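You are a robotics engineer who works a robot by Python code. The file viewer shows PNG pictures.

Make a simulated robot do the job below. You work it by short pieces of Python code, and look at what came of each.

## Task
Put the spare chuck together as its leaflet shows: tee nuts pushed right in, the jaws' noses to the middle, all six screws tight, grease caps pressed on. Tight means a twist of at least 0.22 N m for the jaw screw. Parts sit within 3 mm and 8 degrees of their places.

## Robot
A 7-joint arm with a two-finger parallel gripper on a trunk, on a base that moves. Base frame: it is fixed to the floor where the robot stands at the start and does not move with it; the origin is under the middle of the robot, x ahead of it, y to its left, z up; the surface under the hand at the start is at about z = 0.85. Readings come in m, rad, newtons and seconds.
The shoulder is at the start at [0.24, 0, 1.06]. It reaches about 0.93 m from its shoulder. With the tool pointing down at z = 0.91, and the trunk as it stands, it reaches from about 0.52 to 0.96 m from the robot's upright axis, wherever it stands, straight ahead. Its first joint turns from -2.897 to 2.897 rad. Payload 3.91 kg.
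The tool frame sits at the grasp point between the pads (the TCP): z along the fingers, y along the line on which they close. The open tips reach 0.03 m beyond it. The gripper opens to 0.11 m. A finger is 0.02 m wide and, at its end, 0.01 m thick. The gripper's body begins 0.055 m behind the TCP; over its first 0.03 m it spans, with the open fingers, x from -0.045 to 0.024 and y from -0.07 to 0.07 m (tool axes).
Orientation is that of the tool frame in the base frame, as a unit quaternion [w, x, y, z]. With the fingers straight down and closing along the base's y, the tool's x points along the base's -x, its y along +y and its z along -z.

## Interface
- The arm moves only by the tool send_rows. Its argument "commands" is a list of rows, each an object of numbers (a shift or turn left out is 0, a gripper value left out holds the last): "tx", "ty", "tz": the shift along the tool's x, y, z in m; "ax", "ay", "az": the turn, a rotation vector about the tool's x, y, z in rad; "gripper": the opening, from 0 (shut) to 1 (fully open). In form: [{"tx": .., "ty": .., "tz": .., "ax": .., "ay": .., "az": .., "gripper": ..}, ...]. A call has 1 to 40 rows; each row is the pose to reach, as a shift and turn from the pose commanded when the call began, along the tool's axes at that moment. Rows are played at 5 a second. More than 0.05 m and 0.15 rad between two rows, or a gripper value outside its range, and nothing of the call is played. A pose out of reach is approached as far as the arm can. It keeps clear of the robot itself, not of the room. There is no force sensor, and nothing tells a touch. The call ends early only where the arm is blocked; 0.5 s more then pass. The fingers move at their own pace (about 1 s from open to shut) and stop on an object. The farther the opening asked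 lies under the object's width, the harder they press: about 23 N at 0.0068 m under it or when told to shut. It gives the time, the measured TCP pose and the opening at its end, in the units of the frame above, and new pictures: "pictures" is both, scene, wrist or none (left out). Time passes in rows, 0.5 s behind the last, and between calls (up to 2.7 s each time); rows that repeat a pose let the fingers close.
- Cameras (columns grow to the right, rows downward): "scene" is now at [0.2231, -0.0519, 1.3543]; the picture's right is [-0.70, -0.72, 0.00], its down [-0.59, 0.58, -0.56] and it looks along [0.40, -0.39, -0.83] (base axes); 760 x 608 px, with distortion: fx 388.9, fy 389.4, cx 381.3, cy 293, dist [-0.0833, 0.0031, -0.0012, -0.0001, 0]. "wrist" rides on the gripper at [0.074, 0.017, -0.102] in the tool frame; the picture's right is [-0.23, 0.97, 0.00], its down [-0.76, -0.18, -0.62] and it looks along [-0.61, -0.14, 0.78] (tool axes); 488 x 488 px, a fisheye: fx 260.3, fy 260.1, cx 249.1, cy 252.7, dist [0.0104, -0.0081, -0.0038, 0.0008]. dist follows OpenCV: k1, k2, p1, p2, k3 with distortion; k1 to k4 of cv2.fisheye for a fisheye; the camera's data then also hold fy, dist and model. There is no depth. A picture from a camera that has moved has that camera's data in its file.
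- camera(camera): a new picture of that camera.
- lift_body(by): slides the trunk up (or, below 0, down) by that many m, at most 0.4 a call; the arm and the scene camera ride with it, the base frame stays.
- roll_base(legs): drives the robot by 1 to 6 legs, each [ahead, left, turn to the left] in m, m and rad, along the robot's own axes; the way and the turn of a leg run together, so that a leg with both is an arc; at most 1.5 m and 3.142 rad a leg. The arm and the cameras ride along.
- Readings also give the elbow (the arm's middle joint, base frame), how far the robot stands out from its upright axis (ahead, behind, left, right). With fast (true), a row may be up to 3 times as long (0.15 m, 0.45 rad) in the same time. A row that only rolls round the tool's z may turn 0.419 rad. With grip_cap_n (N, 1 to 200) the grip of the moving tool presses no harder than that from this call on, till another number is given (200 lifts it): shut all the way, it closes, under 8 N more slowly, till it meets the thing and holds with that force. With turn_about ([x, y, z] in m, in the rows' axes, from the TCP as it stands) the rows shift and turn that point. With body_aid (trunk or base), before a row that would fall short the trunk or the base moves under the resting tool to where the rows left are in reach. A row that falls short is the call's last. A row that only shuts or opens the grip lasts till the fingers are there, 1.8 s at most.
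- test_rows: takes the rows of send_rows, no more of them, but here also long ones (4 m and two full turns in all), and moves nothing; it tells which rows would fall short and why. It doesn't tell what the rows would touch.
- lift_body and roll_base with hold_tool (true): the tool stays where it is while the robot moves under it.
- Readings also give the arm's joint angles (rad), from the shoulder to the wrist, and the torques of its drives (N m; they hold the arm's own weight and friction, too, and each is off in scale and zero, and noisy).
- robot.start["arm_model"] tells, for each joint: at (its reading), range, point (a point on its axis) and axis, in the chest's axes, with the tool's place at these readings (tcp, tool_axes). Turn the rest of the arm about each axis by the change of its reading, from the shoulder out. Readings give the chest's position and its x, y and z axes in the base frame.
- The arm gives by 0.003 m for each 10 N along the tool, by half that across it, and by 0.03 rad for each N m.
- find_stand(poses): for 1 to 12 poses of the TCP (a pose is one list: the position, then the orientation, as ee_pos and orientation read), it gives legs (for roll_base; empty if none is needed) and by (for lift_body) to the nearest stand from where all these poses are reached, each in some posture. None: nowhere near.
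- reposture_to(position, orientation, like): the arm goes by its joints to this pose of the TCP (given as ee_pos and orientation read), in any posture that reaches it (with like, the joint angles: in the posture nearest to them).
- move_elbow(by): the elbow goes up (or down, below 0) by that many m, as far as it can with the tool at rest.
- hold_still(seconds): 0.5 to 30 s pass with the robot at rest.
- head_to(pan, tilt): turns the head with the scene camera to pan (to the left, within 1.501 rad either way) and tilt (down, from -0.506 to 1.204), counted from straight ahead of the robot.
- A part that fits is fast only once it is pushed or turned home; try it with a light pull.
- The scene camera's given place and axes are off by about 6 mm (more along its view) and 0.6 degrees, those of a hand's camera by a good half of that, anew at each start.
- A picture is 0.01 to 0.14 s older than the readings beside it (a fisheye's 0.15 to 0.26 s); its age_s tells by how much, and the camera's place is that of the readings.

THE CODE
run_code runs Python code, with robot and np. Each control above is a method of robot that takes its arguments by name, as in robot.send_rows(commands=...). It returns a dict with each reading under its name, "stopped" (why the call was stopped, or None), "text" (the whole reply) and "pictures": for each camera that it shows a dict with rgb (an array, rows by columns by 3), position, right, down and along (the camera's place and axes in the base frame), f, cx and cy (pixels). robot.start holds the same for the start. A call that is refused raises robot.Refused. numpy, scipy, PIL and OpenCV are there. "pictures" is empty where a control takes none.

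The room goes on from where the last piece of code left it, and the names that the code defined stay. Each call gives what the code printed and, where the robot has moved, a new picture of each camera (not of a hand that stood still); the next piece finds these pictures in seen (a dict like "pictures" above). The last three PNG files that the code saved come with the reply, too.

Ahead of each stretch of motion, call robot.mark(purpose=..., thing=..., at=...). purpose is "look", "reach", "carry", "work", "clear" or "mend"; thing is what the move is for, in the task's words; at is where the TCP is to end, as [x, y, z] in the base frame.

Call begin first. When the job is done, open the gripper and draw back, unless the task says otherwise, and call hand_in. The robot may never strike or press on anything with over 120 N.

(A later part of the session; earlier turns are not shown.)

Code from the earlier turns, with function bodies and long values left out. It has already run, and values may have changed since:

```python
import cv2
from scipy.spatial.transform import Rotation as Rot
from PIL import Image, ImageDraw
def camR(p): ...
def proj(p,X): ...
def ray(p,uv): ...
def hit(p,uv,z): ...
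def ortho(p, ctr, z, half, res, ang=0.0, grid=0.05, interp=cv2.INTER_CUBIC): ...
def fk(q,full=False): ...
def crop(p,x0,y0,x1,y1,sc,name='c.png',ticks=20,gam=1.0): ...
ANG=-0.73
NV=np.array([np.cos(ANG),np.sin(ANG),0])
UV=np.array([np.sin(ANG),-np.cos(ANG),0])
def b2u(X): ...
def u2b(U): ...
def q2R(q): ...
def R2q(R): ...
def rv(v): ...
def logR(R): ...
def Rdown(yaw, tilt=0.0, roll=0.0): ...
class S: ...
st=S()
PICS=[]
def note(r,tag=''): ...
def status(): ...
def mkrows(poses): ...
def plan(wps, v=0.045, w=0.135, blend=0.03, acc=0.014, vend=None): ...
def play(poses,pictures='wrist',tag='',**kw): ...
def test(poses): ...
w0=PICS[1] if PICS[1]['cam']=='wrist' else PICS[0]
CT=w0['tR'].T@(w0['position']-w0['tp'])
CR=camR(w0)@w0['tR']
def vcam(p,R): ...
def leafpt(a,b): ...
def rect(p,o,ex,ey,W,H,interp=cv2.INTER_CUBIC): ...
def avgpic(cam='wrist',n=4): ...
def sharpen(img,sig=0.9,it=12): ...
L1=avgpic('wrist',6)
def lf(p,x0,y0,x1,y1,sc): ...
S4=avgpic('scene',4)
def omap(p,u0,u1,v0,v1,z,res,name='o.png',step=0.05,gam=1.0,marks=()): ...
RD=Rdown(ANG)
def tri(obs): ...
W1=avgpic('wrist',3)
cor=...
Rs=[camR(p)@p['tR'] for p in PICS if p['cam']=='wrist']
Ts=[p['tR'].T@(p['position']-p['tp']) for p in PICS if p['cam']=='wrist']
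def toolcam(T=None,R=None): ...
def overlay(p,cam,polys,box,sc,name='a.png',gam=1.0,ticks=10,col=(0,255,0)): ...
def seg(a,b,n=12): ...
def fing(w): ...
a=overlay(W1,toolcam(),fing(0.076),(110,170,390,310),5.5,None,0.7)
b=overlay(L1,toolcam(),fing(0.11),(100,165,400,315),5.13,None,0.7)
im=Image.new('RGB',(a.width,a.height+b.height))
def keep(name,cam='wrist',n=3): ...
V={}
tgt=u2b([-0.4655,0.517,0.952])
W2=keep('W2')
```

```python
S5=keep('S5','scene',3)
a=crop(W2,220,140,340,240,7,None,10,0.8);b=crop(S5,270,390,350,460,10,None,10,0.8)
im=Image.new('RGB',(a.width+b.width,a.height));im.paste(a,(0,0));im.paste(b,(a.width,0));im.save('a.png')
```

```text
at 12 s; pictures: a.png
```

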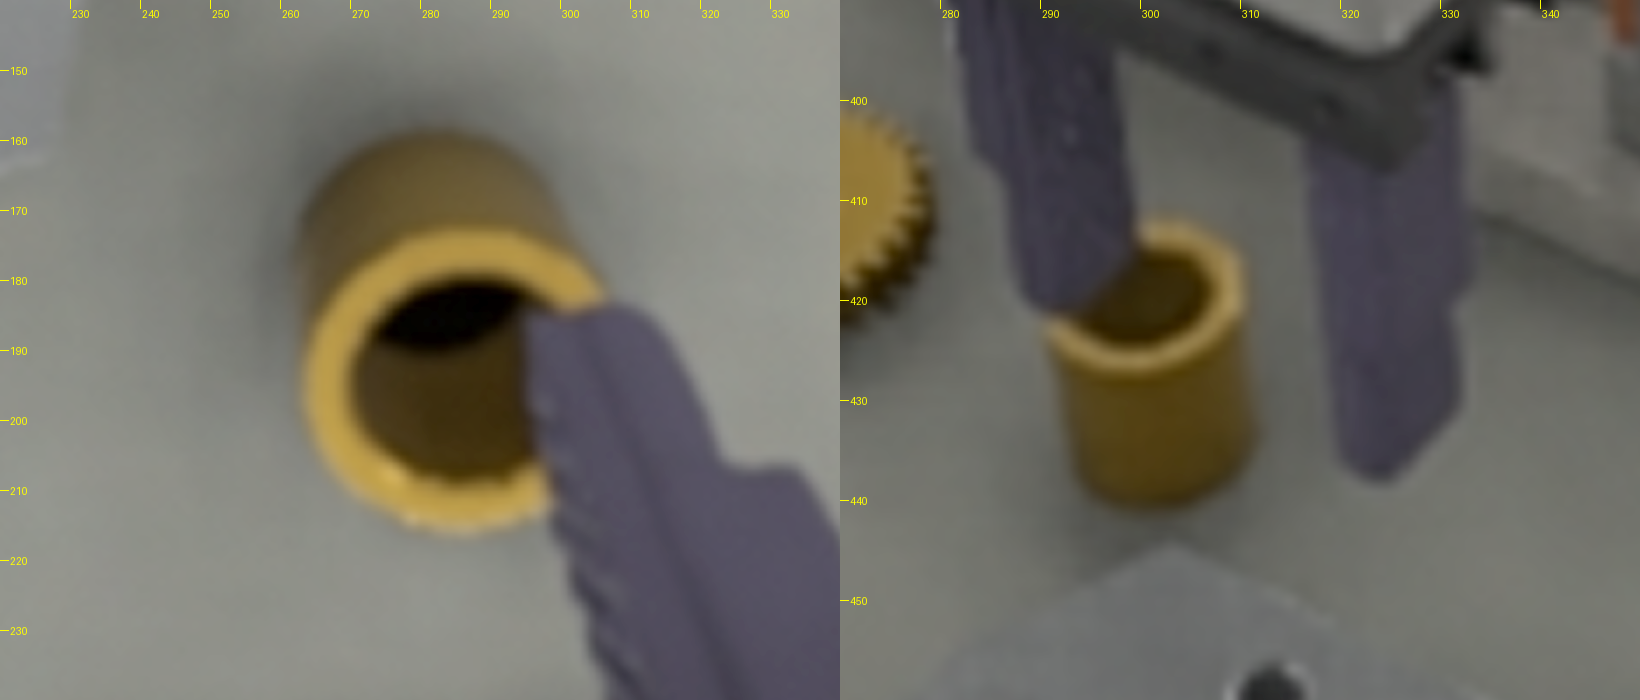

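```python
from scipy.optimize import least_squares
from scipy.ndimage import map_coordinates, gaussian_filter1d
EZ=np.array([0,0,1.])
def chan(p,w):
    f=p['f32'] if 'f32' in p else p['rgb'].astype(np.float32)
    return f@np.asarray(w,np.float32)
GRAY=(1/3,1/3,1/3);YEL=(0.6,0.4,-1.0);RED=(1,-0.5,-0.5);GRN=(-0.5,1,-0.5);PUR=(0.2,-1,0.8)
def edges(img,uv,nrm,search=3,pol=0,minstr=2.0):
    t=np.arange(-search-1,search+1.01,0.25)
    S_=map_coordinates(img,[uv[:,1,None]+nrm[:,1,None]*t,uv[:,0,None]+nrm[:,0,None]*t],order=3,mode='nearest',prefilter=True)
    g=gaussian_filter1d(S_,2.0,axis=1,order=1)*4
    g=np.abs(g) if pol==0 else g*pol
    gi=g[:,4:-4];k=gi.argmax(1)+4;n=np.arange(len(k))
    a,b,c=g[n,k-1],g[n,k],g[n,k+1];den=a-2*b+c
    off=t[k]+0.25*np.where(den<-1e-9,0.5*(a-c)/np.minimum(den,-1e-9),0)
    ok=(b>minstr)&(b>=a)&(b>=c)&(np.abs(off)<=search+0.1)&(uv.min(1)>2)&(uv[:,0]<img.shape[1]-3)&(uv[:,1]<img.shape[0]-3)
    return uv+nrm*off[:,None],ok,b
def curve_edges(img,cam,X,Nn,**kw):
    # X: points, Nn: outward 3D normals; tangent from neighbours
    uv=proj(cam,X);tg=np.gradient(uv,axis=0);tg/=np.linalg.norm(tg,axis=1)[:,None]+1e-12
    n=np.stack([tg[:,1],-tg[:,0]],1);s=np.sign(((proj(cam,X+Nn*1e-4)-uv)*n).sum(1));n*=s[:,None]
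    return edges(img,uv,n,**kw)
def circ(C,r,a0=0,a1=360,n=60):
    # angles in degrees in the bench frame (0 = +u, 90 = +v)
    a=np.radians(np.linspace(a0,a1,n));D=np.cos(a)[:,None]*UV+np.sin(a)[:,None]*NV
    return np.asarray(C)+r*D
def fitcircle(p,C,r,cam=None,w=GRAY,pol=0,search=3,arcs=((0,360),),fixr=False,it=3,minstr=2.0,quiet=True):
    cam=cam or p;img=chan(p,w);C=np.array(C,float)
    for k in range(it):
        E=[]
        for a0,a1 in arcs:
            X=circ(C,r,a0,a1,max(8,int((a1-a0)/6)));e,ok,_=curve_edges(img,cam,X,(X-C)/r,search=search if k==0 else min(search,1.5),pol=pol,minstr=minstr);E.append(e[ok])
        E=np.vstack(E);Q=hit(cam,E,C[2])[:,:2];mm=np.linalg.norm(C-cam['position'])/cam['f']
        f=lambda x:(np.linalg.norm(Q-x[:2],axis=1)-(r if fixr else x[2]))/mm
        s=least_squares(f,[C[0],C[1],r],loss='cauchy',f_scale=0.35,x_scale=1e-3);C[:2]=s.x[:2]
        if not fixr: r=s.x[2]
    res=f(s.x);inl=np.abs(res)<0.8
    o=dict(C=C,r=r,rms=float(np.sqrt((res[inl]**2).mean())),n=int(inl.sum()),uv=proj(cam,C),E=E[inl],U=b2u(C))
    if not quiet: print('  circle uvz',o['U'],'r %.2f mm rms %.2f px n %d'%(r*1e3,o['rms'],o['n']))
    return o
CT=np.array([0.0737,0.0172,-0.1015]);CR=Rot.from_matrix(np.array([camR(p)@p['tR'] for p in V.values() if p['cam']=='wrist'])).mean().as_matrix()
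def priorpose(p):
    R2=camR(p).T@CR;P2=p['position']-R2@CT
    R=Rot.from_matrix(np.array([p['tR'],R2,p['cR']])).mean().as_matrix()
    return (p['tp']+P2+p['cp']+st.off)/3,R
st.off=np.array([0.0005,-0.0003,0.001])
HE=np.zeros(6)
def wcam(P,R,he=None):
    he=HE if he is None else he
    c={k:w0[k] for k in ('f','fy','cx','cy','dist','model')}
    c['position']=P+R@(CT+he[:3]);c['right'],c['down'],c['along']=CR@rv(he[3:]).T@R.T;return c
def cam_of(p):
    if p['cam']=='scene': return p.get('fit',p)
    P,R=p['pose'] if 'pose' in p else priorpose(p);return wcam(P,R)
OBS={}
holes={'h1':((-0.4315,0.4737,0.922),0.0055),'h2':((-0.3344,0.4746,0.922),0.0055),'h3':((-0.4074,0.445,0.922),0.0035),'h4':((-0.3099,0.446,0.922),0.0035),'h5':((-0.3588,0.4126,0.922),0.0035),'h6':((-0.3345,0.3836,0.922),0.0035),'h7':((-0.456,0.412,0.922),0.0035),'h8':((-0.432,0.383,0.922),0.0035),'gearh':((-0.5949,0.5362,0.8817),0.006)}
def pts_overlay(p,pts,name,sc=3,box=(0,0,488,330)):
    c=cam_of(p);return overlay(p,c,[circ(u2b(U),r) for U,r in pts],box,sc,name,0.8,20)
pts_overlay(W2,list(holes.values()),'a.png')
```

```text
at 12 s; pictures: a.png
```

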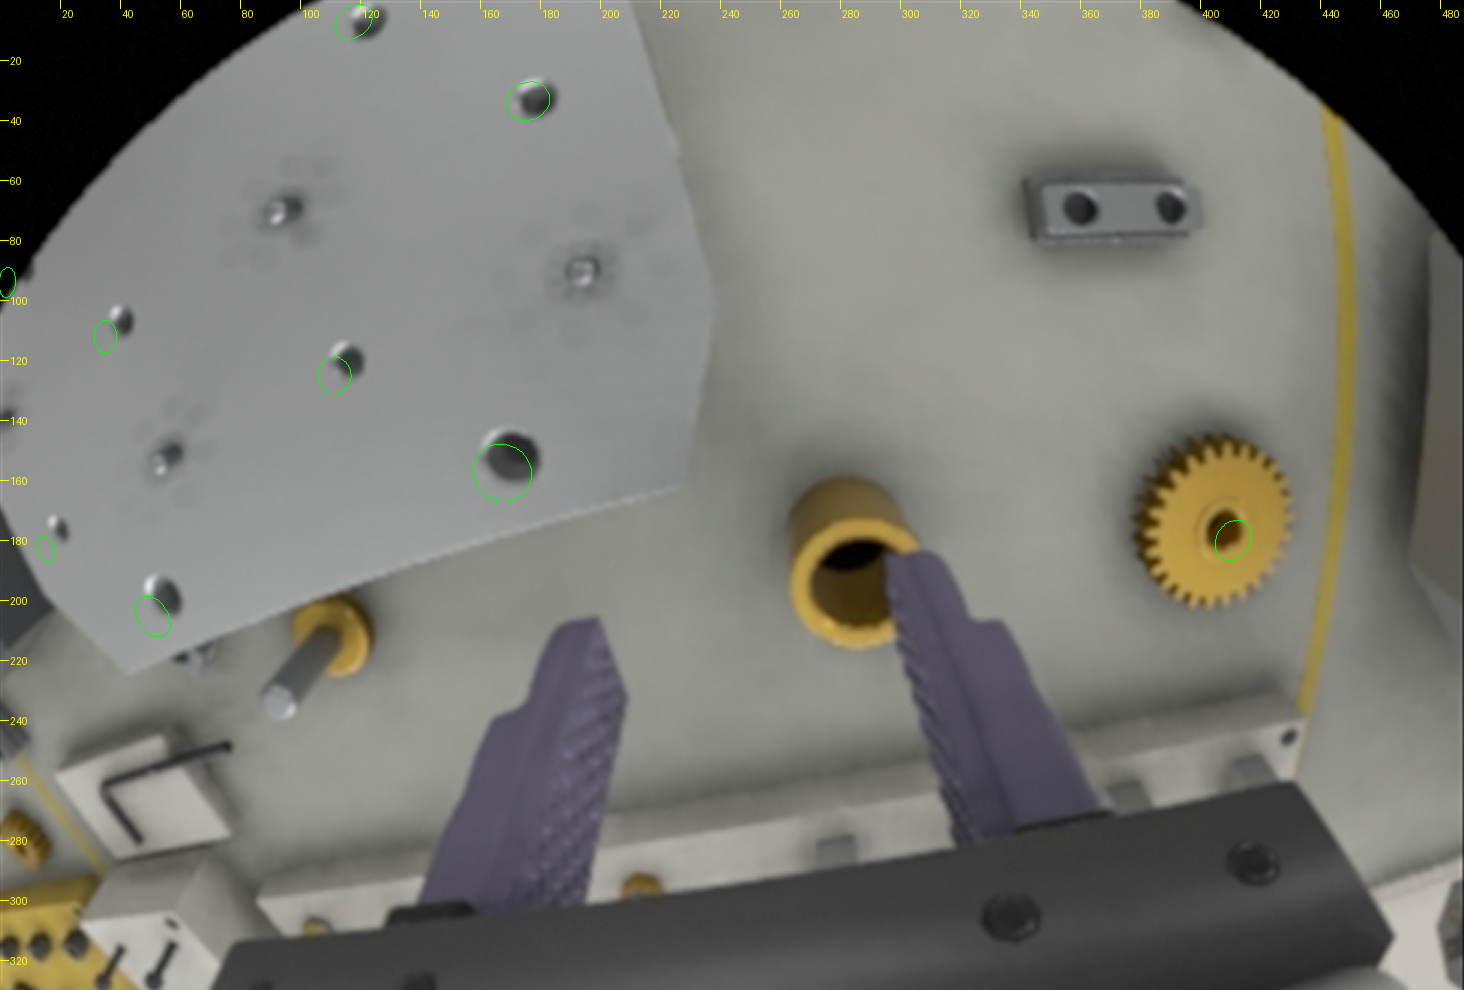

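```python
from scipy.sparse import lil_matrix
S4['name']='S4';V['S4']=S4
for k,(a,b) in cor.items():
    if k!='bush': OBS[('S4',k)]=a;OBS[('W1',k)]=b
for k,uv in dict(h1=(170.3,151.7),h2=(54,198.4),h3=(115.7,119.7),h4=(19,176),h5=(40.3,106.7),h7=(179,32.4),h8=(122,6.7),shaft=(93,234.3),corner=(228.3,162.3),gear=(408,176.3),n1a=(360,69.3),n1b=(390.7,69)).items(): OBS[('W2',k)]=uv
for k,uv in dict(h7=(196.2,40.2),h8=(157.3,20),n1a=(324.7,62.9),n1b=(348.4,61.1)).items(): OBS[('W1',k)]=uv
o=fitcircle(W2,hit(W2,(285.5,194),0.893),0.016,cam_of(W2),YEL,-1,arcs=((-100,100),),quiet=False)
oi=fitcircle(W2,o['C'],0.0115,cam_of(W2),GRAY,1,arcs=((-110,110),),quiet=False)
OBS[('W2','bush')]=tuple(o['uv']);print(o['uv'],oi['uv'])
o5=fitcircle(S5,hit(S5,(300,419.5),0.893),0.0115,None,GRAY,1,arcs=((-150,110),),search=1.5,quiet=False);print(o5['uv'])
OBS[('S4','bush')]=tuple(o5['uv'])
FOBS=[(0.053,-1,1,(199.3,205.3)),(0.053,-1,-1,(209.3,231.7)),(0.053,1,1,(295.1,184.6)),(0.053,1,-1,(298.3,213.3)),(0.1099,-1,1,(154.6,216.7)),(0.1099,-1,-1,(167.4,242.6)),(0.1099,1,1,(345.2,177.7)),(0.1099,1,-1,(346.2,207.9))]
PT={};FP=np.zeros(3);SE=np.zeros(6)
def scam(p,se):
    c={k:p[k] for k in ('f','fy','cx','cy','dist','model')};R=camR(p)
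    c['position']=p['position']+R.T@se[:3];c['right'],c['down'],c['along']=rv(se[3:]).T@R;return c
def BA(names=None,verbose=True,sp=0.0007,sr=0.0015,spx=0.4,extra=None):
    global HE,FP,SE
    ob={k:v for k,v in OBS.items() if names is None or k[0] in names}
    cnt={}
    for (n,k) in ob: cnt[k]=cnt.get(k,0)+1
    ob={k:v for k,v in ob.items() if cnt[k[1]]>=2}
    pn=sorted({k[0] for k in ob});kn=sorted({k[1] for k in ob})
    stands=sorted({V[n].get('stand',0) for n in pn});pri={n:priorpose(V[n]) for n in pn if V[n]['cam']=='wrist'}
    X0=np.array([PT[k] if k in PT else tri([(cam_of(V[n]),uv) for (n,kk),uv in ob.items() if kk==k])[0] for k in kn])
    per={n:([kn.index(k) for (nn,k) in ob if nn==n],np.array([uv for (nn,k),uv in ob.items() if nn==n])) for n in pn}
    i0=15+3*len(stands);i1=i0+6*len(pn)
    def pose(x,j,n):
        d=x[i0+6*j:i0+6*j+6];P,R=pri[n];s=x[15+3*stands.index(V[n].get('stand',0)):][:3];b=np.r_[V[n]['base'][:2],0]
        Rz=rv([0,0,s[2]]);return Rz@(P-b)+b+np.r_[s[:2],0]+d[:3],rv(d[3:])@Rz@R
    def cams(x):
        out={}
        for j,n in enumerate(pn):
            if V[n]['cam']=='wrist': out[n]=wcam(*pose(x,j,n),x[:6])
            else: out[n]=scam(V[n],x[6:12]+x[i0+6*j:i0+6*j+6]*2)
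        return out
    def res(x):
        X=x[i1:].reshape(-1,3);c=cams(x);r=[]
        for n in pn: r.append(((proj(c[n],X[per[n][0]])-per[n][1])/spx).ravel())
        tc=wcam(np.zeros(3),np.eye(3),x[:6])
        r.append(((proj(tc,np.array([[sx*(0.01+x[13]),sy*(w/2+x[12]),0.03+x[14]] for w,sy,sx,uv in FOBS]))-np.array([f[3] for f in FOBS]))/0.6).ravel())
        r=np.concatenate(r);r=np.sign(r)*np.sqrt(2*4*(np.sqrt(1+r*r/4)-1))
        pr=[x[:3]/0.003,x[3:6]/0.005,x[6:9]/0.006,x[9:12]/0.01,x[12:15]/0.0015,(x[i0:i1].reshape(-1,6)/([sp]*3+[sr]*3)).ravel()]
        for j,s in enumerate(stands): pr.append(x[15+3*j:18+3*j]/(1e-5 if j==len(stands)-1 else 0.004))
        if extra: pr.append(extra(dict(zip(kn,X))))
        return np.concatenate([r]+pr)
    x0=np.r_[HE,SE,FP,np.zeros(i1-15),X0.ravel()]
    s=least_squares(res,x0,x_scale=1e-3,method='lm');x=s.x;HE=x[:6].copy();SE=x[6:12].copy();FP=x[12:15].copy()
    sd=np.sqrt(np.diag(np.linalg.inv(s.jac.T@s.jac)));c=cams(x);X=x[i1:].reshape(-1,3)
    for k,q in zip(kn,X): PT[k]=q
    for j,n in enumerate(pn):
        if V[n]['cam']=='wrist': V[n]['pose']=pose(x,j,n)
        else: V[n]['fit']=c[n]
        e=proj(c[n],X[per[n][0]])-per[n][1];en=np.linalg.norm(e,axis=1)
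        if verbose: print(n,'n',len(e),'rms %.2f'%np.sqrt((en**2).mean()),'worst',kn[per[n][0][en.argmax()]],'%.1f'%en.max(),'dpose',np.round(x[i0+6*j:i0+6*j+6]*1e3,1))
    print('HE',np.round(HE*1e3,2),'+-',np.round(sd[:6]*1e3,2),'FP',np.round(FP*1e3,2),'SE',np.round(SE*1e3,1),'stands',np.round(x[15:i0]*1e3,1))
    return {k:np.round(np.r_[b2u(q),sd[i1+3*i+2]],4) for i,(k,q) in enumerate(zip(kn,X))}
for k,v in BA().items(): print(k,v)
```

```text
circle uvz [-0.4913  0.5261  0.893 ] r 16.44 mm rms 0.15 px n 33
  circle uvz [-0.4909  0.5259  0.893 ] r 11.58 mm rms 0.29 px n 35
[287.3598 194.7521] [286.7844 194.554 ]
  circle uvz [-0.5178  0.5446  0.893 ] r 11.79 mm rms 0.21 px n 39
[300.2236 419.6759]
S4 n 10 rms 1.16 worst bush 3.5 dpose [ 0.1  0.2 -0.  -0.1  0.3  0.2]
W1 n 13 rms 0.24 worst corner 0.6 dpose [-0.1  0.1 -0.   0.  -0.1  0.1]
W2 n 13 rms 0.20 worst bush 0.5 dpose [ 0.1 -0.1  0.1 -0.   0.3  0. ]
HE [-4.02 -1.18  1.96  0.79  0.75 -2.23] +- [0.82 0.66 1.6  3.77 4.37 2.92] FP [ 0.59 -0.49 -0.82] SE [ 1.9  6.6 -1.3 -1.6  5.6  3.4] stands [0. 0. 0.]
bush [-0.4889  0.5185  0.9147  0.0035]
corner [-0.4595  0.4929  0.9089  0.0028]
gear [-0.6027  0.5461  0.8594  0.0042]
h1 [-0.429   0.4773  0.9095  0.0027]
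h2 [-0.3295  0.4773  0.9105  0.0026]
h3 [-0.4041  0.4473  0.9098  0.0026]
h4 [-0.3045  0.4476  0.9106  0.0026]
h5 [-0.3544  0.4137  0.9104  0.0025]
h6 [-0.3296  0.3838  0.9103  0.0026]
h7 [-0.4539  0.4131  0.9084  0.0067]
h8 [-0.4292  0.3836  0.9106  0.0039]
n1a [-0.5631  0.4529  0.8585  0.0054]
n1b [-0.5868  0.4528  0.8628  0.0047]
shaft [-0.3296  0.5238  0.8924  0.0027]
at 12 s; pictures: none, as the robot has not moved
```

```python
W2b=keep('W2b');S6=keep('S6','scene',3)
a=crop(W2b,220,140,360,260,6,None,10,0.8);b=crop(S6,270,390,350,462,10,None,10,0.8)
im=Image.new('RGB',(a.width+b.width,a.height));im.paste(a,(0,0));im.paste(b,(a.width,0));im.save('a.png')
r=robot.camera(camera='wrist');print(r['text'],r['taken'],r['pictures']['wrist']['age_s'])
```

```text
taken  0.227
at 12 s; pictures: a.png
```

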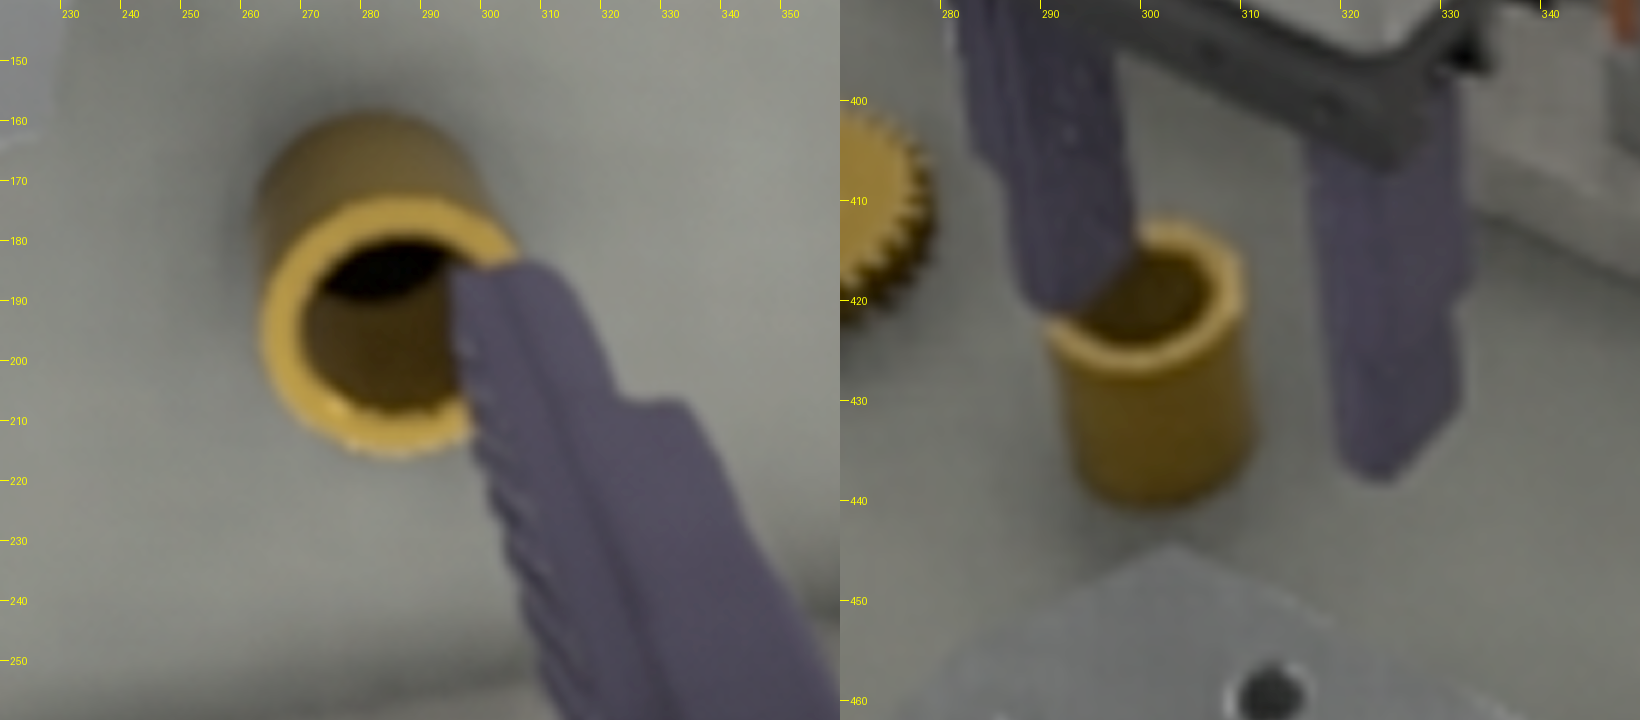

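```python
r=robot.hold_still(seconds=0.5);note(r);status()
W3=keep('W3');S7=keep('S7','scene',3)
a=crop(W3,220,140,380,280,5,None,10,0.8);b=crop(S7,260,380,340,450,10,None,10,0.8)
im=Image.new('RGB',(a.width+b.width,a.height));im.paste(a,(0,0));im.paste(b,(a.width,0));im.save('a.png')
```

```text
t 12.7 stopped None | uvz [-0.4658  0.5178  0.9537] err mm [ 0.8 -0.3  1.7] rot mrad [ 3.7 -1.4 -0.2] w 0.053 
 q [-0.976  1.667  1.375  1.93   1.412  1.719  2.897] base [-0.0029, 0.0014, -0.001] chest z 1.06 elbow [-0.5173  0.1627  1.103 ]
at 13 s; pictures: scene, wrist, a.png
```

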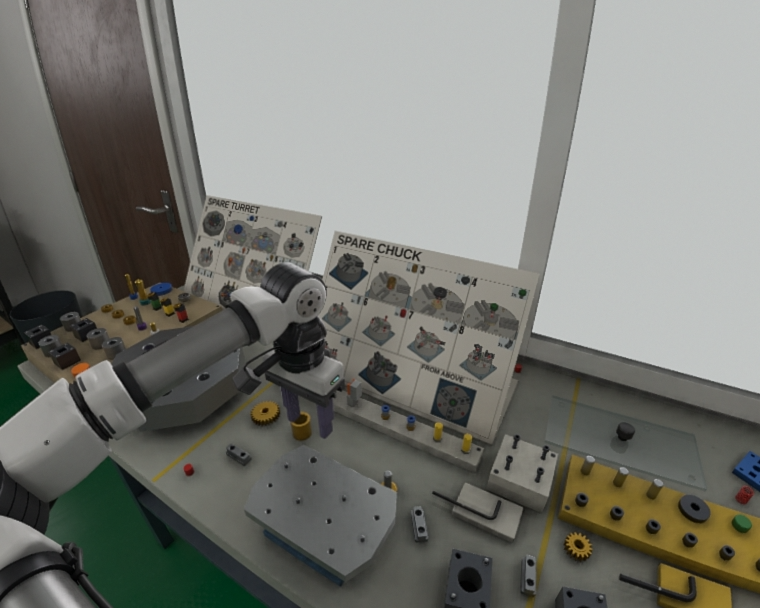

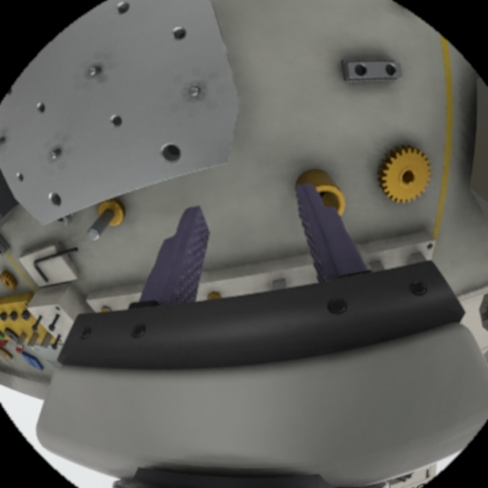

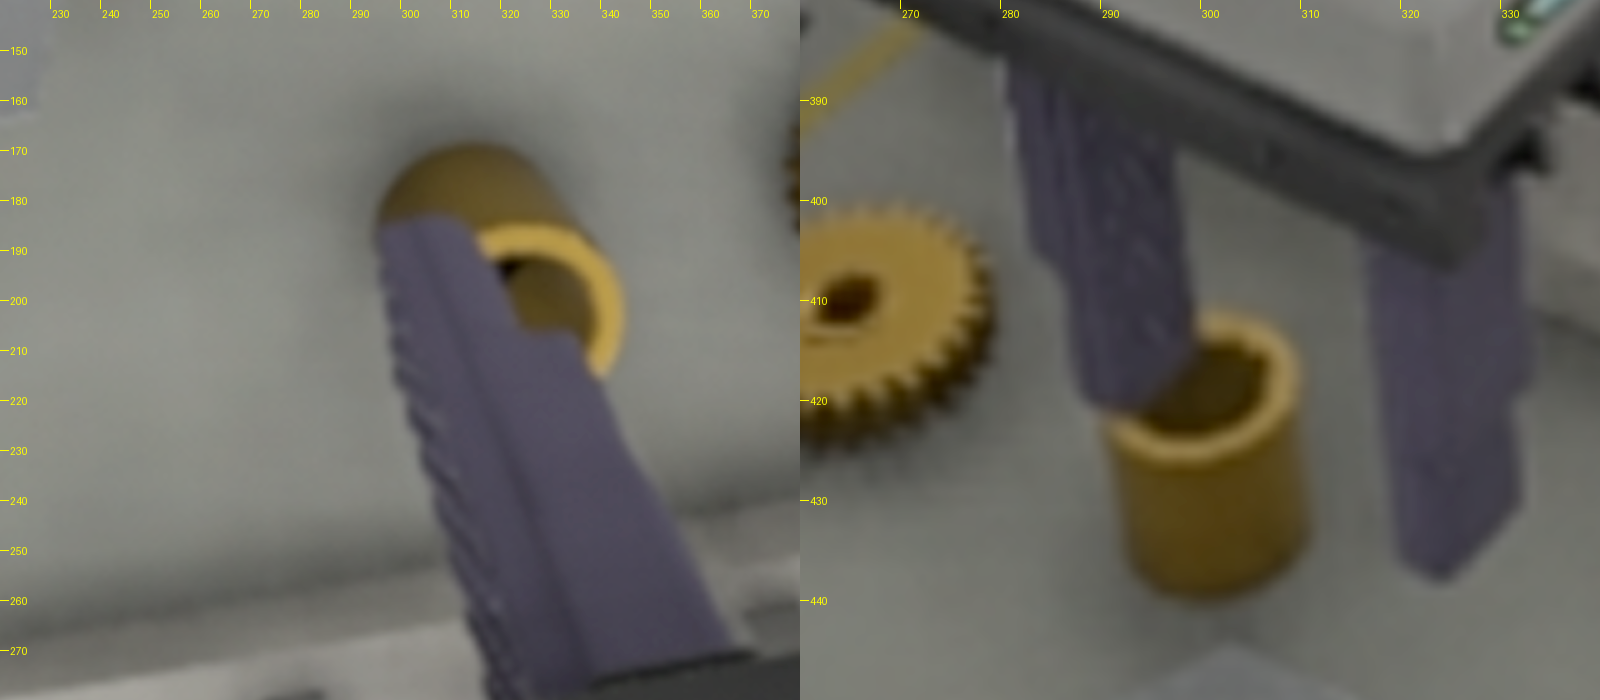

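```python
def shift(pa,pb,uv,h=14):
    a=chan(pa,GRAY);b=chan(pb,GRAY);x,y=[int(round(t)) for t in uv]
    T=a[y-h:y+h+1,x-h:x+h+1];M=np.array([[1,0,x-h],[0,1,y-h]],np.float32)
    cc,M=cv2.findTransformECC(T,b,M,cv2.MOTION_TRANSLATION,(3,100,1e-5),None,1);return np.array([M[0,2]-(x-h),M[1,2]-(y-h)])
for uv in [(170,152),(115,120),(375,69),(408,176),(54,198),(195,212),(335,306)]: print(uv,shift(W2,W3,uv))
for k in [k for (n,k) in OBS if n=='W2' and k not in('bush',)]:
    uv=np.array(OBS[('W2',k)])
    try: OBS[('W3',k)]=tuple(uv+shift(W2,W3,uv,6))
    except Exception as e: print(k,'skip')
for k in [k for (n,k) in OBS if n=='W2']: del OBS[('W2',k)]
o=fitcircle(W3,hit(cam_of(W3),(324,204),0.89),0.016,cam_of(W3),YEL,-1,arcs=((140,290),),quiet=False)
o5=fitcircle(S7,hit(S7,(299.7,418.7),0.89),0.0115,None,GRAY,1,arcs=((-150,110),),search=1.5,quiet=False)
OBS[('W3','bush')]=tuple(o['uv']);OBS[('S4','bush')]=tuple(o5['uv']);PT.pop('bush')
OBS[('S4','n1a')]=(240.0,455.3);OBS[('S4','n1b')]=(230.7,448.8);del OBS[('S4','n1a')],OBS[('S4','n1b')]
for k,v in BA().items(): print(k,v)
c=cam_of(W3);zt=PT['bush'][2]
o=fitcircle(W3,PT['bush'],0.016,c,YEL,-1,arcs=((140,290),),quiet=False)
ob=fitcircle(W3,o['C']-[0,0,0.04],0.016,c,YEL,-1,arcs=((200,330),),quiet=False)
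```

```text
(170, 152) [0.0503 0.2179]
(115, 120) [0.0525 0.2932]
(375, 69) [-0.0257  0.2342]
(408, 176) [-0.0369  0.0948]
(54, 198) [0.0709 0.1685]
(195, 212) [0.0097 0.0315]
(335, 306) [-0.0109 -0.0027]
corner skip
  circle uvz [-0.5145  0.5445  0.89  ] r 16.66 mm rms 0.19 px n 24
  circle uvz [-0.5226  0.548   0.89  ] r 12.33 mm rms 0.25 px n 40
S4 n 10 rms 0.25 worst corner 0.7 dpose [ 0.1  0.1 -0.1 -0.1  0.3  0.4]
W1 n 13 rms 0.18 worst corner 0.3 dpose [-0.1  0.1 -0.2 -0.2  0.   0.1]
W3 n 12 rms 0.11 worst h1 0.2 dpose [ 0.2 -0.1  0.2  0.   0.2  0.1]
HE [-3.85 -1.14  2.2   1.22 -0.78 -2.35] +- [0.82 0.66 1.6  3.78 4.38 2.92] FP [ 0.58 -0.49 -0.74] SE [ 3.   4.7 -2.3 -3.3  6.8  8.9] stands [0. 0. 0.]
bush [-0.5154  0.5473  0.8856  0.0036]
corner [-0.4593  0.4927  0.9107  0.0028]
gear [-0.6011  0.5451  0.8623  0.0041]
h1 [-0.4293  0.4774  0.9103  0.0026]
h2 [-0.3295  0.4775  0.9105  0.0025]
h3 [-0.4045  0.4476  0.9104  0.0026]
h4 [-0.3046  0.4479  0.9106  0.0026]
h5 [-0.3548  0.414   0.9107  0.0025]
h6 [-0.33    0.3841  0.9106  0.0026]
h7 [-0.4537  0.413   0.907   0.007 ]
h8 [-0.4291  0.3837  0.9101  0.004 ]
n1a [-0.5622  0.4532  0.8605  0.0054]
n1b [-0.5859  0.4531  0.8645  0.0048]
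shaft [-0.3295  0.5241  0.8923  0.0027]
  circle uvz [-0.5154  0.5474  0.8856] r 17.14 mm rms 0.20 px n 24
  circle uvz [-0.5167  0.5496  0.8456] r 16.36 mm rms 0.19 px n 21
at 13 s; pictures: none, as the robot has not moved
```

```python
def resync(p,rot=0.0):
    P,R=p['pose'] if 'pose' in p else priorpose(p)
    d=P-p['cp'];st.p=st.p+d;st.off=np.zeros(3)
    if rot: st.R=rv(rot*logR(R@p['cR'].T))@st.R
    return d
for p in V.values():
    if p['cam']=='wrist': p['cp']=p['cp']+st.off*(p['name']!='w0')
st.p=st.p+st.off;st.off=np.zeros(3)
print(resync(W3))
B=PT['bush'].copy()
tgt=np.r_[B[:2],0.9055]
robot.mark(purpose="reach",thing="brass bush",at=list(map(float,tgt)))
r=play(plan([(np.r_[B[:2],0.94],RD,0.48),(tgt,RD,0.48,0.02)],blend=0.02,acc=0.01),tag='bush_at');status()
W4=keep('W4')
crop(W4,170,130,340,270,7,'a.png',10,0.8)
```

```text
[0.0009 0.     0.0005]
t 14.2 stopped None | uvz [-0.5124  0.5453  0.9281] err mm [-3.5 -0.9 22.6] rot mrad [0.7 1.9 6.1] w 0.053 
 q [-0.88   1.48   1.3    1.752  1.611  1.855  3.009] base [-0.0029, 0.0014, -0.001] chest z 1.0579 elbow [-0.5193  0.2     1.0347]
at 14 s; pictures: scene, wrist, a.png
```

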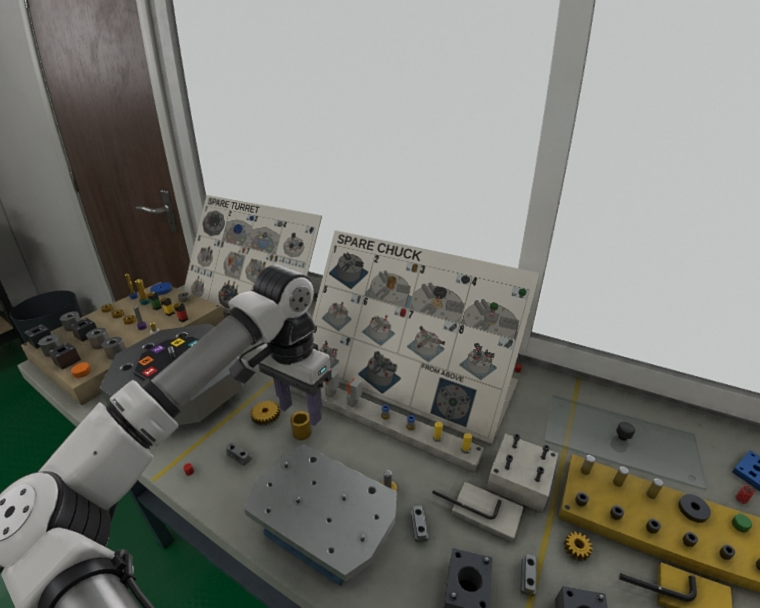

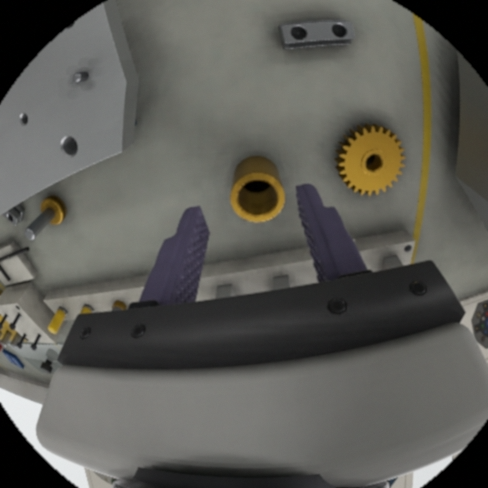

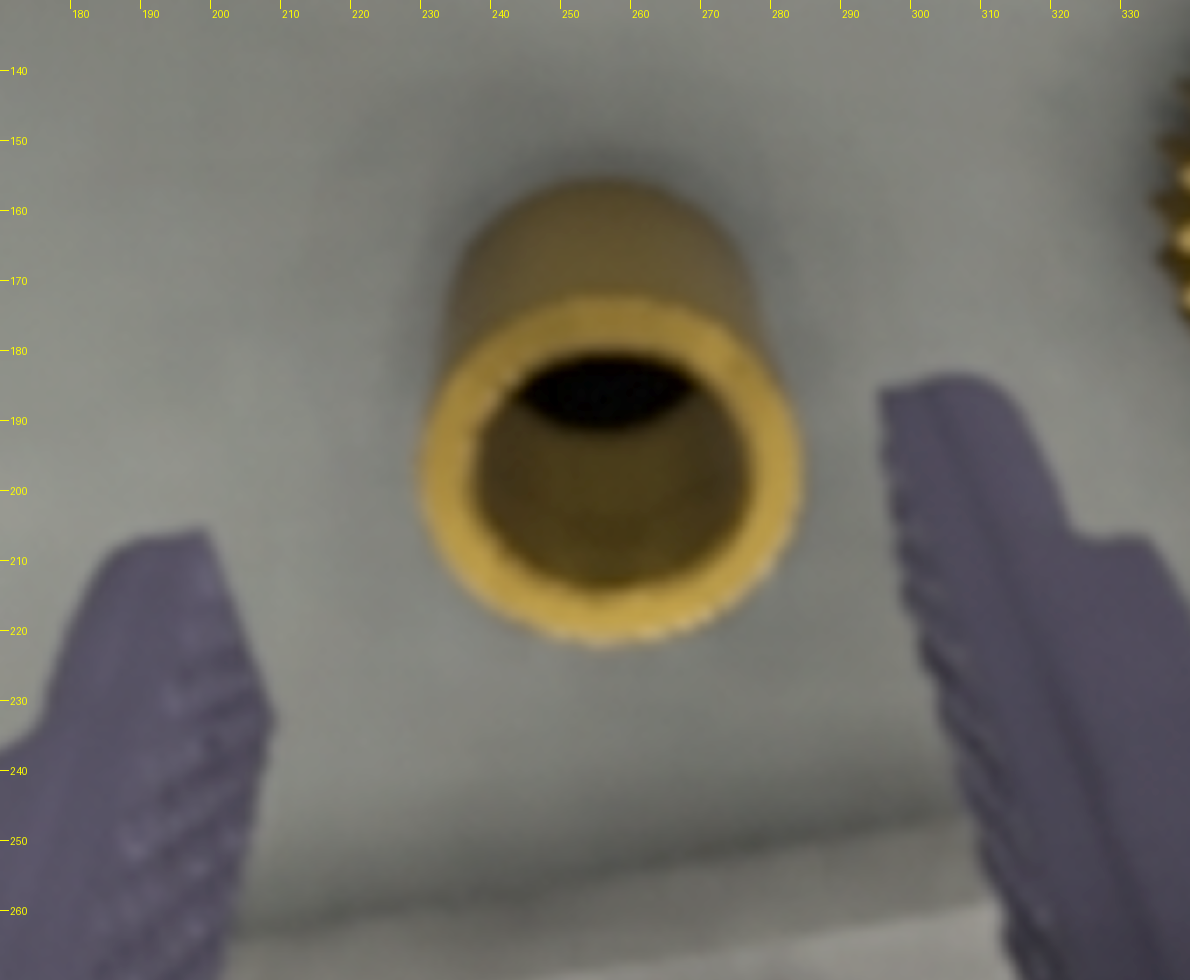

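```python
print(st.last['text']);print([k for k in st.last.keys()])
print(robot.test_rows(commands=[dict(tz=0.01),dict(tz=0.023)])['text'])
print(robot.test_rows(commands=[dict(tz=0.01,az=-0.1),dict(tz=0.023,az=-0.2)])['text'])
print(robot.test_rows(commands=[dict(tz=0.01,az=0.1),dict(tz=0.023,az=0.2)])['text'])
```

```text
time: 14.2
ee_pos: [0.7481, 0.0182, 0.9281]
orientation: [-0.001, 0.354, 0.935, 0.0]
grip_width: 0.053
joint angles: [-0.88, 1.48, 1.3, 1.752, 1.611, 1.855, 3.009]
joint torques: [0.2, 14.05, -9.23, 1.0, -0.07, 0.21, 0.07]
elbow: [0.4954, 0.2536, 1.0347]
out of reach, approached as far as the arm can: row 5 (row 5: joint 7 at its end (1 is at the shoulder); short by 0.016 m and 0.017 rad)
joints allow a turn about the tool's z of: [0.0, -5.934]
trunk travel left (down, up): [-0.575, 0.107]
robot x, y, heading: [-0.0029, 0.0014, -0.001]
stands out: [0.804, 0.34, 0.34, 0.34]
chest position: [0.1397, -0.0005, 1.0579]
chest axes: [[1.0, 0.0, -0.0005], [0.0, 1.0, -0.0001], [0.0005, 0.0001, 1.0]]
head pan, tilt: [-0.201, 0.501]
['stopped', 'text', 'time', 'ee_pos', 'orientation', 'grip_width', 'joint angles', 'joint torques', 'elbow', 'out of reach, approached as far as the arm can', "joints allow a turn about the tool's z of", 'trunk travel left (down, up)', 'robot x, y, heading', 'stands out', 'chest position', 'chest axes', 'head pan, tilt', 'pictures']
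every row is in reach
every row is in reach
would fall short: row 1, 2 (row 1: joint 7 at its end (1 is at the shoulder); short by 0.01 m and 0.105 rad; another posture of the arm reaches the last pose; with body_aid the robot looks for a place from which the rows are in reach)
at 14 s; pictures: scene, wrist
```

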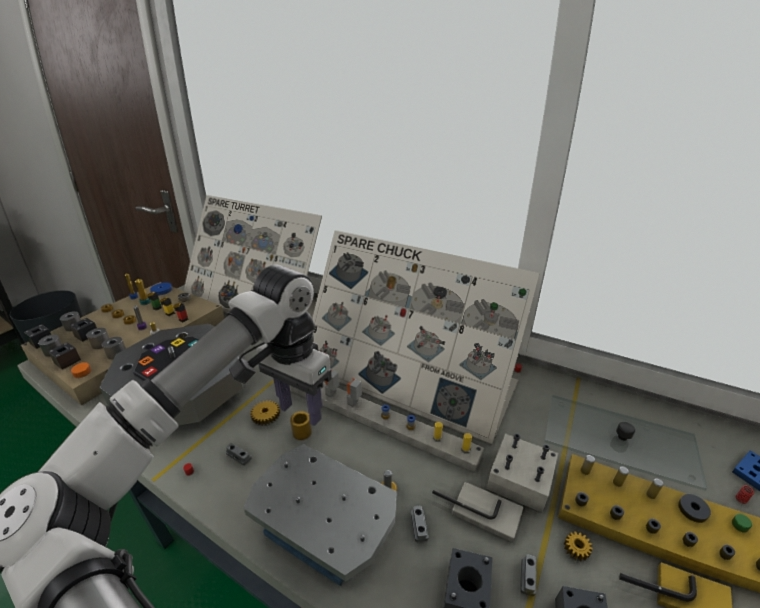

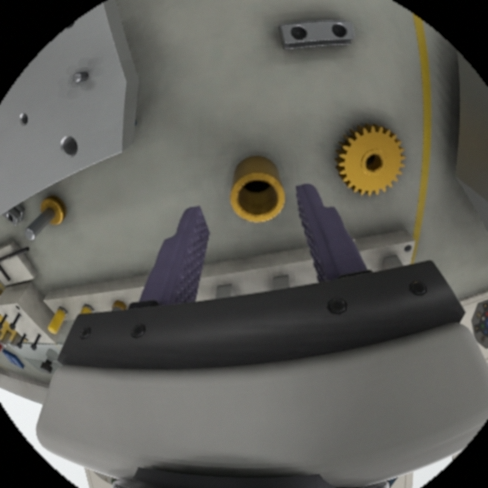

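```python
def reset_cmd(p=None):
    st.p=st.mp.copy();st.R=st.mR.copy()
    if p is not None:
        p['cp']=p['tp'].copy();p['cR']=p['tR'].copy();P,R=priorpose(p);st.p=P.copy();st.R=R.copy();p['cp']=P.copy();p['cR']=R.copy()
reset_cmd(W4)
def track(src,dst,k,h=7,uv=None,X=None,show=False,w=GRAY):
    # find point k of picture src in picture dst, by warping a horizontal patch round the point
    X=PT[k] if X is None else X;cs,cd=cam_of(src),cam_of(dst);uvs=np.array(OBS[(src['name'],k)]);Xs=hit(cs,uvs,X[2])
    c=proj(cd,Xs);c0=np.round(c if uv is None else uv).astype(int)
    jj,ii=np.meshgrid(np.arange(-h,h+1),np.arange(-h,h+1));G=np.stack([c[0]+jj,c[1]+ii],-1)
    m=proj(cs,hit(cd,G,X[2])).astype(np.float32);T=cv2.remap(chan(src,w),m[...,0],m[...,1],cv2.INTER_CUBIC);b=chan(dst,w)
    s=6;x0,y0=c0[0]-h-s,c0[1]-h-s
    if x0<0 or y0<0 or c0[0]+h+s>=b.shape[1] or c0[1]+h+s>=b.shape[0]: return None
    sc=cv2.matchTemplate(b[y0:y0+2*(h+s)+1,x0:x0+2*(h+s)+1],T,cv2.TM_CCOEFF_NORMED);iy,ix=np.unravel_index(sc.argmax(),sc.shape)
    M=np.array([[1,0,x0+ix],[0,1,y0+iy]],np.float32)
    try: cc,M=cv2.findTransformECC(T,b,M,cv2.MOTION_TRANSLATION,(3,100,1e-5),None,1)
    except cv2.error: return None
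    return (float(M[0,2]+h),float(M[1,2]+h)),cc
def trackall(src,dst,keys,h=7,mincc=0.9):
    for k in keys:
        if (src['name'],k) not in OBS: continue
        o=track(src,dst,k,h)
        if o and o[1]>mincc: OBS[(dst['name'],k)]=o[0]
        else: print('  no track',dst['name'],k,o)
trackall(W3,W4,['h1','h3','n1a','n1b','gear','shaft'],9);trackall(W3,W1,['h1','h2','h3','h4','h5','h7','n1a','n1b','gear'],7)
o=fitcircle(W4,PT['bush'],0.017,cam_of(W4),YEL,-1,arcs=((-30,210),),quiet=False);oi=fitcircle(W4,PT['bush'],0.012,cam_of(W4),YEL,1,quiet=False)
OBS[('W4','bush')]=tuple(oi['uv'])
out=BA();print(out['bush'],out['n1a'],out['n1b'],out['h1'])
c=cam_of(W4);o=fitcircle(W4,PT['bush'],0.017,c,YEL,-1,arcs=((-30,210),),quiet=False);oi=fitcircle(W4,PT['bush'],0.012,c,YEL,1,quiet=False)
for z in (0.846,0.85,0.854): ob=fitcircle(W4,np.r_[o['C'][:2],z],0.017,c,YEL,-1,arcs=((200,330),),quiet=False)
```

```text
circle uvz [-0.517   0.5466  0.8856] r 16.48 mm rms 0.13 px n 40
  circle uvz [-0.517   0.5464  0.8856] r 12.01 mm rms 0.36 px n 51
S4 n 10 rms 0.26 worst corner 0.7 dpose [ 0.1  0.1 -0.1 -0.2  0.3  0.4]
W1 n 13 rms 0.15 worst corner 0.3 dpose [-0.1  0.2 -0.3  0.  -0.2 -0.1]
W3 n 12 rms 0.13 worst shaft 0.2 dpose [ 0.2  0.2 -0.2  0.2  0.3  0.1]
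W4 n 7 rms 0.11 worst shaft 0.2 dpose [ 0.  -0.4  0.5 -0.3  0.2  0.2]
HE [-3.99 -1.09  2.31  1.68  0.08 -2.5 ] +- [0.8  0.61 1.59 3.53 4.11 2.83] FP [ 0.56 -0.5  -0.64] SE [ 4.4  4.1 -5.3 -4.3  6.5  9.4] stands [0. 0. 0.]
[-0.5164  0.5488  0.8818  0.0025] [-0.5617  0.4529  0.8616  0.0029] [-0.5878  0.4529  0.8608  0.0031] [-0.429   0.4775  0.9082  0.0021]
  circle uvz [-0.5163  0.5489  0.8818] r 16.95 mm rms 0.13 px n 40
  circle uvz [-0.5164  0.5487  0.8818] r 12.35 mm rms 0.36 px n 51
  circle uvz [-0.5163  0.5485  0.846 ] r 16.30 mm rms 0.19 px n 21
  circle uvz [-0.5166  0.5469  0.85  ] r 15.93 mm rms 0.19 px n 21
  circle uvz [-0.5168  0.5454  0.854 ] r 15.61 mm rms 0.19 px n 21
at 14 s; pictures: none, as the robot has not moved
```

```python
_play=play
def play(poses,**kw):
    r=_play(poses,**kw)
    for k in r:
        if 'reach' in k or 'block' in k: print('!!',k,r[k])
    return r
resync(W4,1.0)
B=PT['bush'].copy();R1=Rdown(ANG+0.3)
tgt=np.r_[B[:2],0.9005]
pp=plan([(tgt,R1,0.44,0.02)],acc=0.01,w=0.25);print(len(pp),test(pp))
r=play(pp,tag='bush_at');status()
W5=keep('W5')
o=fitcircle(W5,B,0.01235,cam_of(W5),YEL,1,search=5,quiet=False);P,R=priorpose(W5);print('bush in tool',R.T@(o['C']-P))
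```

```text
4 every row is in reach
t 15.4 stopped None | uvz [-0.518   0.5493  0.9014] err mm [1.5 0.9 0.9] rot mrad [ 2.  -0.4  2.6] w 0.0482 
 q [-0.908  1.553  1.449  1.749  1.569  1.695  2.728] base [-0.0029, 0.0014, -0.001] chest z 1.0635 elbow [-0.5219  0.1902  1.0623]
  circle uvz [-0.5168  0.549   0.8818] r 12.62 mm rms 0.30 px n 44
bush in tool [-0.     -0.0007  0.0191]
at 15 s; pictures: scene, wrist
```

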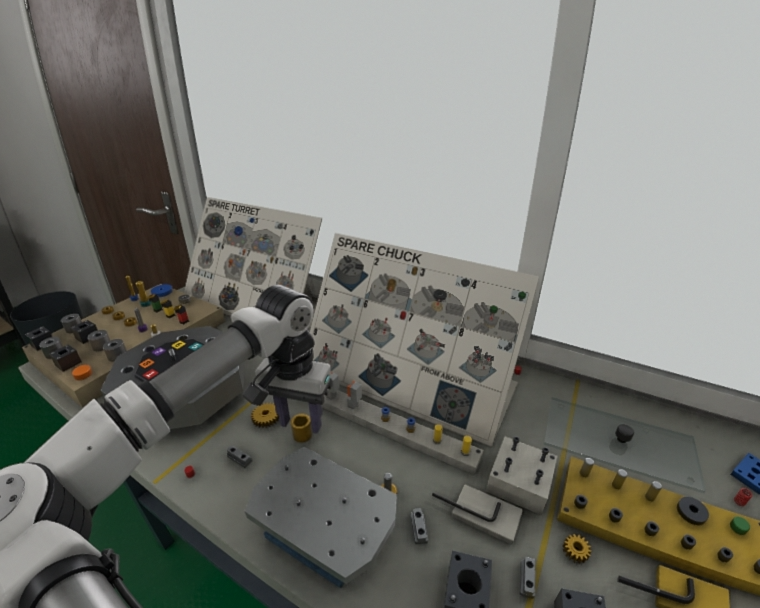

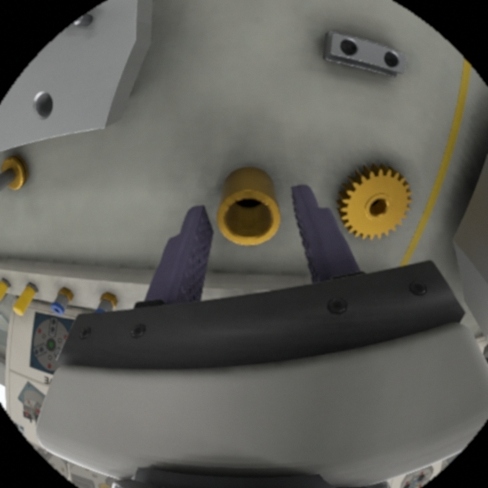

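```python
def grip(g,pictures='wrist',n=1,**kw):
    return play([(st.p,st.R,g)]*n,pictures=pictures,tag='grip',**kw)
trackall(W4,W5,['h1','n1a','n1b','gear'],9);OBS[('W5','bush')]=tuple(o['uv'])
r=grip(0.0,pictures=None);print(st.w,r['joint torques'])
robot.mark(purpose="carry",thing="brass bush",at=list(map(float,u2b([0.335,0.475,0.95]))))
tgt=np.array([0.66,0.0,1.04]);R2=Rdown(0.0)
pp=plan([(st.p+[0,0,0.09],None,None),(tgt,R2,None)],blend=0.05);print(len(pp),test(pp))
r=play(pp,tag='bush_up');status()
W6=keep('W6')
```

```text
0.0335 [0.22, 13.44, -9.43, 0.34, 0.04, 0.17, 0.09]
8 every row is in reach
t 18.5 stopped None | uvz [-0.4406  0.4911  1.0406] err mm [-0.2  0.8  0.6] rot mrad [ 4. -6. -2.] w 0.0335 
 q [-1.035  1.826  1.237  1.969  1.208  1.766  2.131] base [-0.0029, 0.0014, -0.001] chest z 1.0611 elbow [-0.503   0.1461  1.1626]
at 18 s; pictures: scene, wrist
```

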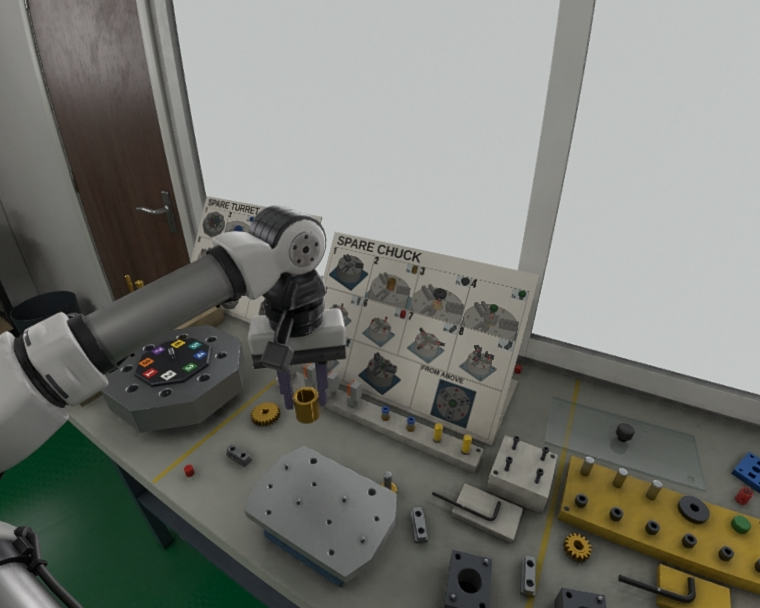

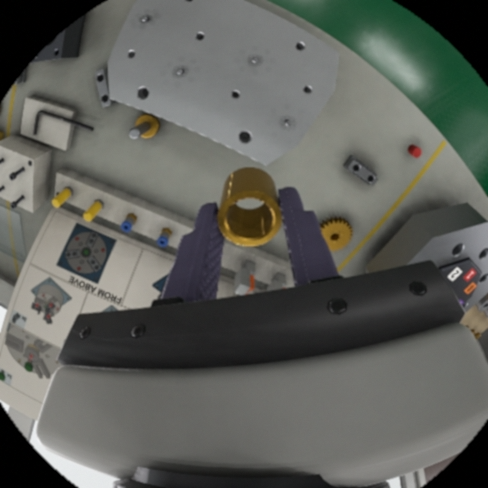

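```python
trackall(W1,W6,['h1','h2','h3','h4','h5','h6','h7','h8','n1a','n1b','shaft'],7)
out=BA();print(out['bush'],out['n1a'],out['n1b'],out['h1'],out['h2'])
def leg(u,v,head):
    x,y,h=st.last['robot x, y, heading'];d=u2b([u,v,0])[:2]-[x,y];th=head-h
    d=rv([0,0,-h])[:2,:2]@d
    M=np.eye(2) if abs(th)<1e-6 else np.array([[np.sin(th),-(1-np.cos(th))],[1-np.cos(th),np.sin(th)]])/th
    a=np.linalg.solve(M,d);return [float(a[0]),float(a[1]),float(th)]
st.stand=0
_keep=keep
def keep(name,cam='wrist',n=3):
    p=_keep(name,cam,n);p['stand']=st.stand;return p
def drive(u,v,head=ANG,**kw):
    b0=np.array(st.last['robot x, y, heading']);r=robot.roll_base(legs=[leg(u,v,head)],**kw);note(r,'drive');b1=np.array(r['robot x, y, heading'])
    if not kw.get('hold_tool'):
        Rz=rv([0,0,b1[2]-b0[2]]);st.p=Rz@(st.p-np.r_[b0[:2],0])+np.r_[b1[:2],0];st.R=Rz@st.R
    st.stand+=1;print('base uv',b2u(np.r_[b1[:2],0])[:2],'heading',b1[2]);return r
print(leg(0.17,-0.13,ANG))
r=drive(0.17,-0.13);status();print(r['text'])
```

```text
no track W6 h6 None
  no track W6 shaft ((133.71524047851562, 133.295654296875), 0.875064157488603)
S4 n 10 rms 0.26 worst corner 0.7 dpose [ 0.1  0.1 -0.2 -0.2  0.3  0.3]
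W1 n 13 rms 0.22 worst h1 0.4 dpose [-0.2  0.3 -0.   0.2  0.4  2. ]
W3 n 12 rms 0.31 worst bush 0.7 dpose [-0.   0.1 -0.2  0.1  0.7  2.5]
W4 n 7 rms 0.37 worst bush 0.6 dpose [ 0.  -0.4  0.1 -0.4  0.7  3.2]
W5 n 5 rms 1.46 worst h1 2.7 dpose [ 0.   0.1  0.3  0.2 -1.2 -6.7]
W6 n 9 rms 0.11 worst h4 0.2 dpose [ 0.3 -0.1 -0.2 -0.2 -0.3 -0.8]
HE [-3.88 -0.44  2.72  5.82 -1.92 -1.08] +- [0.7  0.51 1.53 2.98 3.08 2.68] FP [ 0.5  -0.51 -0.65] SE [ 5.4  3.8 -7.8 -3.7  5.7  7. ] stands [0. 0. 0.]
[-0.5165  0.5493  0.881   0.0021] [-0.5612  0.4528  0.8601  0.0022] [-0.5874  0.4528  0.8594  0.0024] [-0.4282  0.4781  0.9069  0.0017] [-0.3269  0.4779  0.9082  0.0018]
[-0.18287507931494723, -0.11529582408242064, -0.729]
base uv [ 0.1678 -0.1252] heading -0.723
t 21.1 stopped None | uvz [0.1635 0.5344 1.0404] err mm [-2.2  2.6  0.4] rot mrad [ 0.5 -4.5 -6.3] w 0.0335 
 q [-1.035  1.824  1.237  1.967  1.208  1.766  2.131] base [-0.2052, -0.0416, -0.723] chest z 1.0613 elbow [-0.1148  0.3196  1.1629]
time: 21.1
ee_pos: [0.2892, -0.4782, 1.0404]
orientation: [0.002, 0.356, 0.934, 0.001]
grip_width: 0.0335
joint angles: [-1.035, 1.824, 1.237, 1.967, 1.208, 1.766, 2.131]
joint torques: [0.32, 11.5, -8.91, -2.15, 0.06, 0.13, 0.03]
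elbow: [0.3147, -0.1276, 1.1629]
trunk travel left (down, up): [-0.577, 0.106]
robot x, y, heading: [-0.2052, -0.0416, -0.723]
stands out: [0.709, 0.34, 0.347, 0.34]
chest position: [-0.1005, -0.1331, 1.0613]
chest axes: [[0.7481, -0.6636, 0.0], [0.6636, 0.7481, 0.0001], [-0.0001, -0.0001, 1.0]]
head pan, tilt: [-0.201, 0.501]
at 21 s; pictures: scene, wrist
```

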